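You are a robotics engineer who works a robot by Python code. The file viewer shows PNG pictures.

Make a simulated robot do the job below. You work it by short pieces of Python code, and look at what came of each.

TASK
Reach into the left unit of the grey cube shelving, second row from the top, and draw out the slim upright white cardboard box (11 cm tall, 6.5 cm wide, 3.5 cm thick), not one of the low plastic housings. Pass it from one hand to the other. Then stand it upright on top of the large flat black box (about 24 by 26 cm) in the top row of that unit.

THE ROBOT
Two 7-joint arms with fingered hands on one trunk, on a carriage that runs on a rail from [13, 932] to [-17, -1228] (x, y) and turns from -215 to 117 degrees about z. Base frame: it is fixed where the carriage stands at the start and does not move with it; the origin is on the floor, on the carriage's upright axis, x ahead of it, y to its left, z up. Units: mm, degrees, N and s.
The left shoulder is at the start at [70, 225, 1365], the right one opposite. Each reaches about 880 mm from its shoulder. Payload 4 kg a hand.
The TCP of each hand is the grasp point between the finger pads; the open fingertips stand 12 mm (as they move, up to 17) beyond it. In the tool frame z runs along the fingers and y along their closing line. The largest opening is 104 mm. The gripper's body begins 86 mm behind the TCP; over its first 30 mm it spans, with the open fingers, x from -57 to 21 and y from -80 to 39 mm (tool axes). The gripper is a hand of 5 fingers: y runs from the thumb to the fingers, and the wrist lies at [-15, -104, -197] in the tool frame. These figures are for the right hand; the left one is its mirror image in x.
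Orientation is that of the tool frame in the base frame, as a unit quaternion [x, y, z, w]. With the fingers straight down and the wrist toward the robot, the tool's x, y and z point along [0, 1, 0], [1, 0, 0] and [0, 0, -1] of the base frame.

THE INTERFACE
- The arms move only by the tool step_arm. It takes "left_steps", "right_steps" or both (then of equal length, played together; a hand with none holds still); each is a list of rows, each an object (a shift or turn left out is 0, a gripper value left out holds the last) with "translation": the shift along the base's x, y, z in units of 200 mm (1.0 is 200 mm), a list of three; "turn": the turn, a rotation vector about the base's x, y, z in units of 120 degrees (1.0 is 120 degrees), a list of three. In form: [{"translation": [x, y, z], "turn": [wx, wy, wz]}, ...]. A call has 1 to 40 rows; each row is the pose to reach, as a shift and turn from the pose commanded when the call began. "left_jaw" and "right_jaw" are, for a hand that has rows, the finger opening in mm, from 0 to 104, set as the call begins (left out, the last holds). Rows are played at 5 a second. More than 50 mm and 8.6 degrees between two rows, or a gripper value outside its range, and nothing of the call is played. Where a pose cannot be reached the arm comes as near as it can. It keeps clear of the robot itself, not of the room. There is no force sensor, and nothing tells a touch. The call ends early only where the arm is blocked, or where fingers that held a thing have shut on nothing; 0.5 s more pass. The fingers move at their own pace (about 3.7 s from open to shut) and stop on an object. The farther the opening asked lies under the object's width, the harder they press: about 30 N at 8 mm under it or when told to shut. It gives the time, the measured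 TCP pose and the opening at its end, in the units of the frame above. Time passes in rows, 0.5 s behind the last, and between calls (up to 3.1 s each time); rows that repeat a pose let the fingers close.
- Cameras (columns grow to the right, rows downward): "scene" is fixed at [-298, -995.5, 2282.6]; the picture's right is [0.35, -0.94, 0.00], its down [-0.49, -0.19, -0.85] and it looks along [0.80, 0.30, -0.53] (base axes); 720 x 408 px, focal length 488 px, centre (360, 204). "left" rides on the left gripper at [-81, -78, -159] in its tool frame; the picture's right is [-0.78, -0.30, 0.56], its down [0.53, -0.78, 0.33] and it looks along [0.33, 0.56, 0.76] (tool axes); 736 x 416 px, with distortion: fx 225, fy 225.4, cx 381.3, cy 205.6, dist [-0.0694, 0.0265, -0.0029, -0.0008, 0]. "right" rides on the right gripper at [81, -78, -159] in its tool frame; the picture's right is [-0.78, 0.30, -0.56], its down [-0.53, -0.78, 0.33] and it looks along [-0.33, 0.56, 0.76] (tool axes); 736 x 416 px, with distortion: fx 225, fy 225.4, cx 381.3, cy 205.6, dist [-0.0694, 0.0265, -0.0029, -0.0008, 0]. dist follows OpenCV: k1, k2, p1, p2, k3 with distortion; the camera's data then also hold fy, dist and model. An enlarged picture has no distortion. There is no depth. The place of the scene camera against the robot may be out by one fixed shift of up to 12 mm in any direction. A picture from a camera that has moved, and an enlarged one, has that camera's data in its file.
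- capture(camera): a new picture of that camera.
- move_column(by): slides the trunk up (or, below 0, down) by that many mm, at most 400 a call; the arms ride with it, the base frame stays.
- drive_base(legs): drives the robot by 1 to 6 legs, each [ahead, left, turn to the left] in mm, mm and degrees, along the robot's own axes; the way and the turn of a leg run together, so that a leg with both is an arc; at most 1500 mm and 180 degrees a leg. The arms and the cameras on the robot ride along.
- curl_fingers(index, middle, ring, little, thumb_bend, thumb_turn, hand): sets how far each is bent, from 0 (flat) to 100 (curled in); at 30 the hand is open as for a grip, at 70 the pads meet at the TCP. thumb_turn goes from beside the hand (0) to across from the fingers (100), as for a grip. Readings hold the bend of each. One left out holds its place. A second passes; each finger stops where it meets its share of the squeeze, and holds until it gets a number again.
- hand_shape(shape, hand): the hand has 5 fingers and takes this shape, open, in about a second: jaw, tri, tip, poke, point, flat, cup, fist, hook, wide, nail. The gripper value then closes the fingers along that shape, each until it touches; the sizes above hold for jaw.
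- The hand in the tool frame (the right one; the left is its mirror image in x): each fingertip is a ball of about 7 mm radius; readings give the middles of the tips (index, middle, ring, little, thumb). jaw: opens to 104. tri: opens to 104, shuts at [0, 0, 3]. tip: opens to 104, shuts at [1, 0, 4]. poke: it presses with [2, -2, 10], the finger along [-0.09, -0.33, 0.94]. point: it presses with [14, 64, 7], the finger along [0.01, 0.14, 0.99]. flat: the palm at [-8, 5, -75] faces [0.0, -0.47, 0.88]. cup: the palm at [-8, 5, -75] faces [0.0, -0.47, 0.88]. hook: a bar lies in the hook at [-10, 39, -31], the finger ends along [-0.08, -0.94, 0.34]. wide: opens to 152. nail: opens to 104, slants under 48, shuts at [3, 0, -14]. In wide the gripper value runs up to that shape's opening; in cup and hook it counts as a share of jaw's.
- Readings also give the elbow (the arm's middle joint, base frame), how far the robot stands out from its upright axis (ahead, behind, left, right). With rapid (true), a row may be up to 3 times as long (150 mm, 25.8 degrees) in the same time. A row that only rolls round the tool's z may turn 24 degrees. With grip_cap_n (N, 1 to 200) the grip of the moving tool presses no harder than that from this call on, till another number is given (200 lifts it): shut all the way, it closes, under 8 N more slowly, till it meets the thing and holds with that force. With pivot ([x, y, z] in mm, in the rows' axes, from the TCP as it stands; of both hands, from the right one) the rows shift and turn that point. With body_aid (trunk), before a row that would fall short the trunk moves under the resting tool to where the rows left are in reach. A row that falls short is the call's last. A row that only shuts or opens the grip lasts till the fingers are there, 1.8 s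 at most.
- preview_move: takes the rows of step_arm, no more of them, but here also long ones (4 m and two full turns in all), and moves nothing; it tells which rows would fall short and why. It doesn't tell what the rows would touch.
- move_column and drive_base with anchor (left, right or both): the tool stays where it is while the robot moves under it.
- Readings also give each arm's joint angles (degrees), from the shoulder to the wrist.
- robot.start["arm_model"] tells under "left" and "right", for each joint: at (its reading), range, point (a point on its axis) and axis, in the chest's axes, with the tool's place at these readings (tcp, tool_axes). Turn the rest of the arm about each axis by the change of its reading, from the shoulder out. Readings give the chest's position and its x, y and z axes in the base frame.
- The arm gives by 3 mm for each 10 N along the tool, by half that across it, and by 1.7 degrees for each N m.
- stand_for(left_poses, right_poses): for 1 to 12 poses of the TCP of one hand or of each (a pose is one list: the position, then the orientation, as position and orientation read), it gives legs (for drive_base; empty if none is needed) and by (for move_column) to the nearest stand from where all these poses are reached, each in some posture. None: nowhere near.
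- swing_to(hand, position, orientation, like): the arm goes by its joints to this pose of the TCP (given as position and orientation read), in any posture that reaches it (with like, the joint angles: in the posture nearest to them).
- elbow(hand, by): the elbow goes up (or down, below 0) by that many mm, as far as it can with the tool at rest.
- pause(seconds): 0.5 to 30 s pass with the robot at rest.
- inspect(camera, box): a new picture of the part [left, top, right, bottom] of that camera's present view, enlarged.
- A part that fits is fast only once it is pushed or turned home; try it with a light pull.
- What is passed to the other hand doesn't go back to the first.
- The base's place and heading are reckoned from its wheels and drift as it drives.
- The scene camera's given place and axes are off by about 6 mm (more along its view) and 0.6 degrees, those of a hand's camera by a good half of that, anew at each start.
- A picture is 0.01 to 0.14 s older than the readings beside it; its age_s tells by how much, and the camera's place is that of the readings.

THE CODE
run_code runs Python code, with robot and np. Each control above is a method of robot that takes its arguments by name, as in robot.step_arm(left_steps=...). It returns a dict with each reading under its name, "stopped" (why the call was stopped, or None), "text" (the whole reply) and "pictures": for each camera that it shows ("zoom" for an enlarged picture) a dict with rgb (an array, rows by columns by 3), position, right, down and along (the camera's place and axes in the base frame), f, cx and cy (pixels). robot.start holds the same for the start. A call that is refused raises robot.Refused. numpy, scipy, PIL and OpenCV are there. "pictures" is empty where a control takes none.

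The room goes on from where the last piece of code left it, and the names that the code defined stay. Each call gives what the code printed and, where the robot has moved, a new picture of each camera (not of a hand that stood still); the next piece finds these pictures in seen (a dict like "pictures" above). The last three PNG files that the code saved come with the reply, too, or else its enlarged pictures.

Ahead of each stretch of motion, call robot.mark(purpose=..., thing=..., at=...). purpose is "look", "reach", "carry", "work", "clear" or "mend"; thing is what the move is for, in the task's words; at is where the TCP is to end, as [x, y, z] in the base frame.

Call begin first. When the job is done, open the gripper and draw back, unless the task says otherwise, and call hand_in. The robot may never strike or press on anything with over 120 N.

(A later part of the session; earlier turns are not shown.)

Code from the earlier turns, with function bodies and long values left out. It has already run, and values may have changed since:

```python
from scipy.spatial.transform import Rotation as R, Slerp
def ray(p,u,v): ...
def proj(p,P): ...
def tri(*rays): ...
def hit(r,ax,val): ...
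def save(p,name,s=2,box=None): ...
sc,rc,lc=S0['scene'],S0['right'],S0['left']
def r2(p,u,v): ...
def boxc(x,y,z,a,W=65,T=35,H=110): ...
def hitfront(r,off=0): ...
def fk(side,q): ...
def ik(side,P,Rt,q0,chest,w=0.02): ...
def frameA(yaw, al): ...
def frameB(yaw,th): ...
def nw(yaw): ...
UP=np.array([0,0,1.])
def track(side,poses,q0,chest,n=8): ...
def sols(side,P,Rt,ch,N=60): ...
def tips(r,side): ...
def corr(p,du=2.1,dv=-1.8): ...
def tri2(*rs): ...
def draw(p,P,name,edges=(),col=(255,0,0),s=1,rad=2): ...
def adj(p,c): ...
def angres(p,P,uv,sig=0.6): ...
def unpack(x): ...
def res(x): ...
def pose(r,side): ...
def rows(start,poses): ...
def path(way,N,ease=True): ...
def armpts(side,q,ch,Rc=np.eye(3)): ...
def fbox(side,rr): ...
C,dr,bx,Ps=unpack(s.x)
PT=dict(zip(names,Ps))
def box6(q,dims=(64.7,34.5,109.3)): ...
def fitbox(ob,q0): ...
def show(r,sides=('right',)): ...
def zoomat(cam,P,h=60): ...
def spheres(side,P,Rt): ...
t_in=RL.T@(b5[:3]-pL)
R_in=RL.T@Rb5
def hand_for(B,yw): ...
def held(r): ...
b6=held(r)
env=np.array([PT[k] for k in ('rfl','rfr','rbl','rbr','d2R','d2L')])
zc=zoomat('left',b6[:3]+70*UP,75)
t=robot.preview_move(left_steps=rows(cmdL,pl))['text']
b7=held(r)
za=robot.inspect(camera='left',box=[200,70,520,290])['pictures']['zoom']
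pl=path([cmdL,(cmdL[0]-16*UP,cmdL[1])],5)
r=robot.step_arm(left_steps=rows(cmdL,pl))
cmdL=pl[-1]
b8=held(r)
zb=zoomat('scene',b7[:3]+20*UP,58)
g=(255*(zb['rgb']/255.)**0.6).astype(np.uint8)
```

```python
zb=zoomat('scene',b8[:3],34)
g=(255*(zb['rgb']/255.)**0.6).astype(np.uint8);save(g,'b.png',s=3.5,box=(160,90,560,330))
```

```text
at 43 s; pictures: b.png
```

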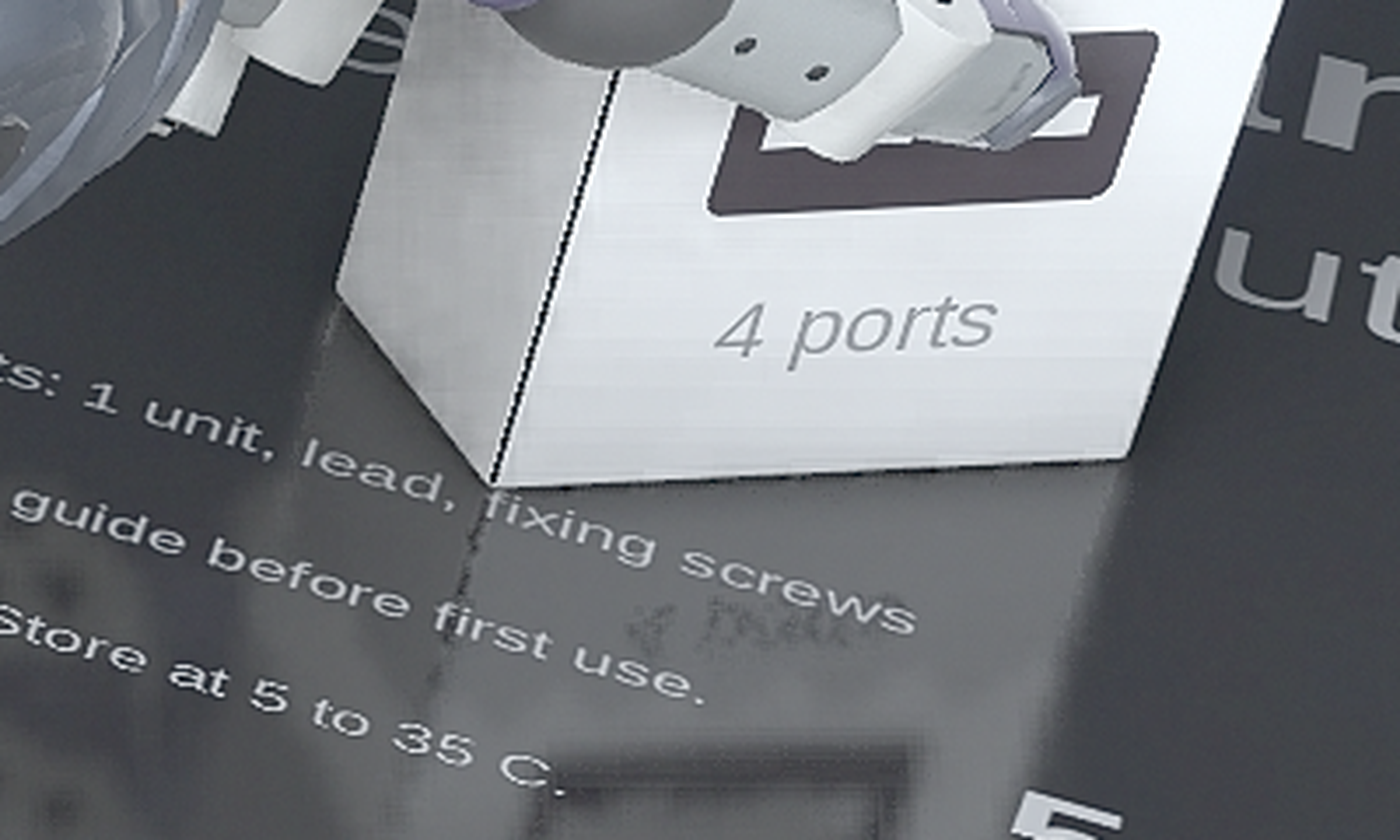

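```python
Pout=np.array([440,-1105,1765.])
robot.mark(purpose="clear",thing="slim upright white cardboard box",at=Pout.tolist())
r=robot.step_arm(left_steps=[{"translation":[0,0,0]}],left_jaw=80);show(r,('left',))
zb=zoomat('scene',b7[:3]+20*UP,58)
g=(255*(zb['rgb']/255.)**0.6).astype(np.uint8);save(g,'b.png')
n,w=nw(25)
pl=path([cmdL,(cmdL[0]-28*w+9*UP,cmdL[1]),(cmdL[0]-56*w-5*n+18*UP,cmdL[1]),(Pout,cmdL[1])],13)
print(robot.preview_move(left_steps=rows(cmdL,pl))['text'])
for P,Rt in pl:
    it=P+Rt@[-9,47,4]-b8[:3];print(P.round(0),np.round([it@n,it@w,it[2]]),(P+Rt@[-21,39,-100]).round(0))
```

```text
t 44.4 stopped None chest [-16.3, -1155.8, 1429.3]
left [665.1, -1160.6, 1735.5] [0.453, 0.712, -0.286, 0.454] gap 80.8 q [120.3, 16.6, -69.0, 60.6, 74.3, -64.5, 99.3] el [336.4, -845.9, 1602.3] 
  tips [[-9.3, 46.7, 3.7], [8.9, 47.2, 4.2], [25.0, -6.2, -57.0], [36.8, -8.0, -62.9], [-0.1, -48.5, 3.3]] [39.0, 39.0, 96.0, 97.0, 39.0, 99.0]
["left joints allow a turn about the tool's z of: [60.0, -40.0]"]
every row is in reach
left fingertips at the last pose, as now bent (base frame): [[486.0, -1091.0, 1770.0], [482.0, -1084.0, 1754.0], [408.0, -1051.0, 1765.0], [402.0, -1042.0, 1757.0], [398.0, -1127.0, 1762.0]]
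[  663. -1155.  1740.] [49. -3. 68.] [  663. -1064.  1802.]
[  657. -1143.  1745.] [ 49. -16.  73.] [  658. -1052.  1806.]
[  648. -1126.  1751.] [ 48. -35.  79.] [  649. -1035.  1813.]
[  635. -1113.  1756.] [ 41. -52.  84.] [  635. -1023.  1818.]
[  617. -1111.  1758.] [ 26. -62.  86.] [  618. -1020.  1820.]
[  596. -1109.  1760.] [  8. -73.  88.] [  596. -1018.  1822.]
[  572. -1107.  1762.] [-13. -84.  90.] [  573. -1017.  1824.]
[  546. -1106.  1763.] [-36. -96.  91.] [  547. -1016.  1825.]
[  519. -1106.  1764.] [ -60. -108.   92.] [  520. -1015.  1826.]
[  493. -1105.  1765.] [ -84. -119.   93.] [  494. -1015.  1826.]
[  470. -1105.  1765.] [-105. -129.   93.] [  470. -1015.  1827.]
[  451. -1105.  1765.] [-122. -137.   93.] [  452. -1015.  1827.]
[  440. -1105.  1765.] [-132. -142.   93.] [  440. -1015.  1827.]
at 44 s; pictures: scene, left, b.png
```

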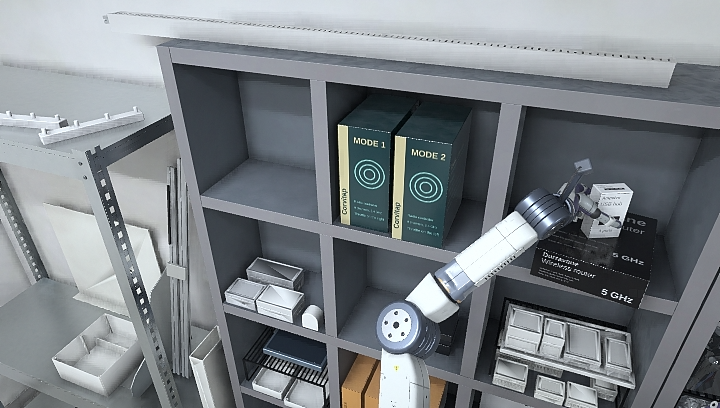

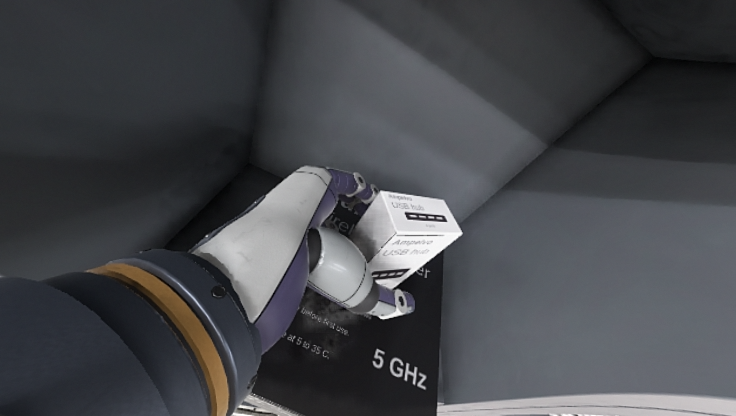

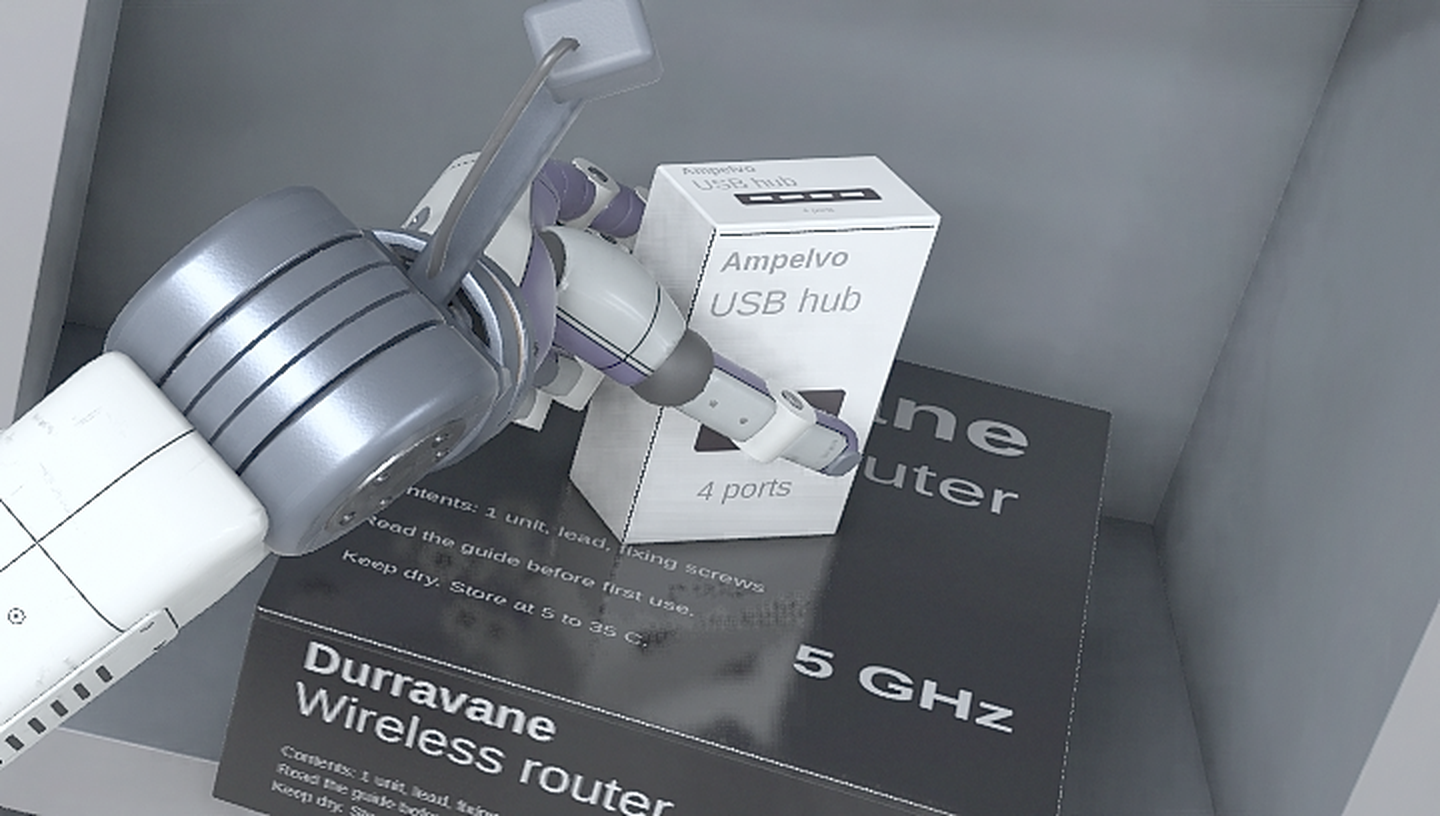

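```python
Pout=np.array([440,-1098,1765.])
robot.mark(purpose="clear",thing="slim upright white cardboard box",at=Pout.tolist())
pl=path([cmdL,(cmdL[0]-33*w+10*UP,cmdL[1]),(cmdL[0]-66*w-4*n+18*UP,cmdL[1]),(Pout,cmdL[1])],15)
r=robot.step_arm(left_steps=rows(cmdL,pl));cmdL=pl[-1];show(r,('left','right'))
zb=robot.inspect(camera="scene",box=[480,170,720,340])["pictures"]["zoom"]
sn=robot.capture(camera='scene')['pictures']['scene']
save(zb,'a.png',s=1.5)
save(np.clip(np.abs(sn['rgb'].astype(int)-sc['rgb'].astype(int))*3,0,255).astype(np.uint8),'b.png',s=1.5)
```

```text
t 47.9 stopped None chest [-16.2, -1156.4, 1429.4]
left [440.7, -1095.4, 1764.4] [0.451, 0.713, -0.286, 0.454] gap 80.8 q [131.1, 37.6, -61.2, 98.8, 84.2, -84.3, 119.4] el [255.3, -735.6, 1624.7] 
  tips [[-9.3, 46.7, 3.7], [8.9, 47.2, 4.2], [25.4, -7.5, -56.1], [37.4, -8.9, -61.6], [-0.1, -48.5, 3.3]] [39.0, 39.0, 95.0, 96.0, 39.0, 99.0]
right [401.3, -1380.5, 1464.2] [0.728, 0.634, 0.195, -0.172] gap 62.0 q [102.5, 78.3, -58.7, 129.8, -82.3, 80.9, -104.9] el [140.1, -1710.4, 1456.6] 
  tips [[9.8, 38.5, 4.5], [-9.5, 37.7, 4.5], [-25.3, -7.4, -54.8], [-35.7, -7.9, -61.9], [-0.4, -38.9, 3.3]] [46.0, 46.0, 95.0, 96.0, 46.0, 100.0]
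["left joints allow a turn about the tool's z of: [250.0, -100.0]"]
at 48 s; pictures: scene, left, a.png, b.png
```

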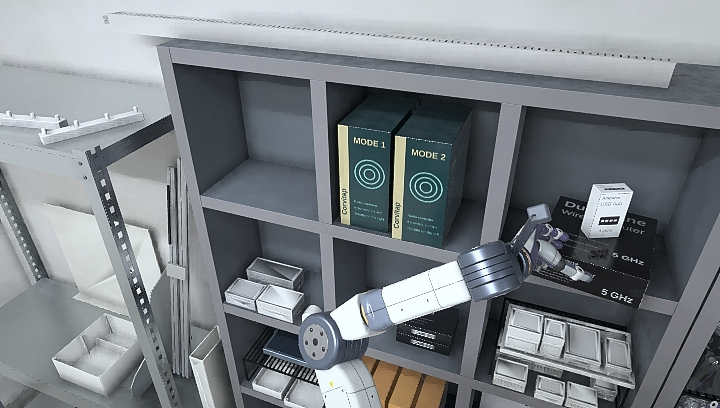

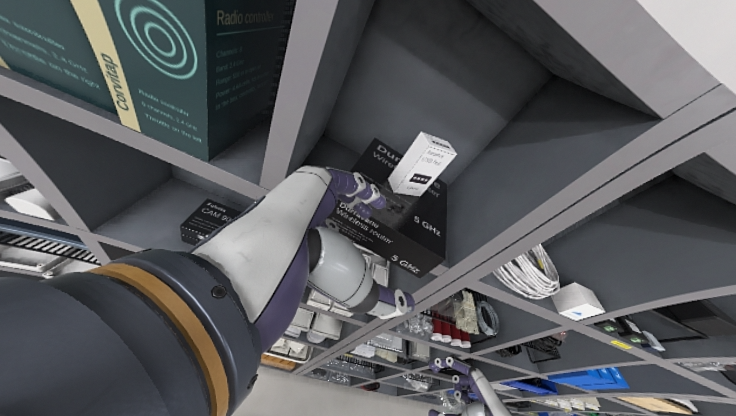

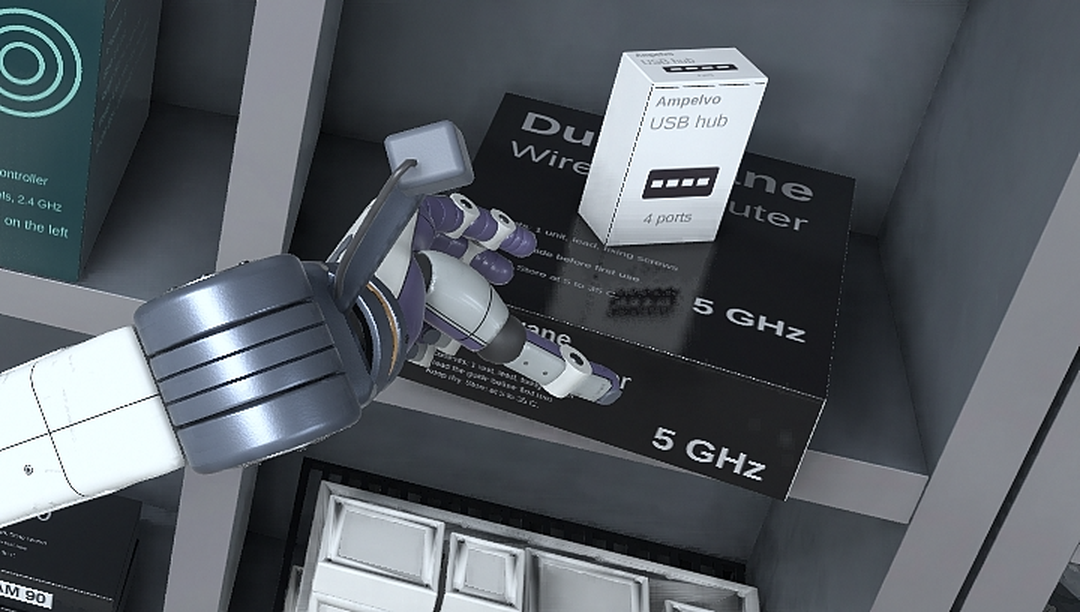

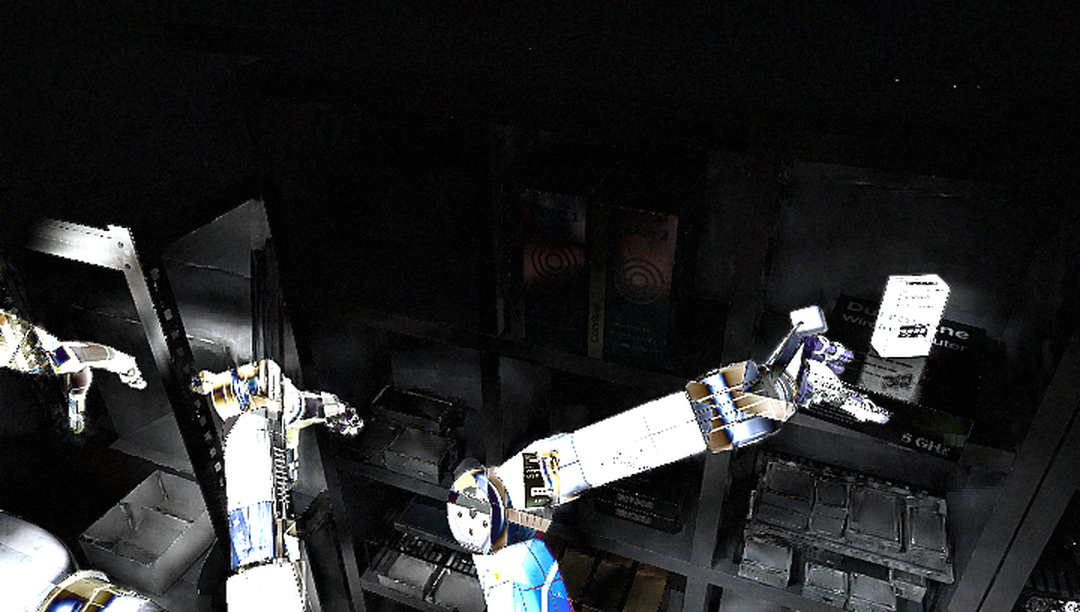

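Request:
hand_in()

```text
Handed in.
```

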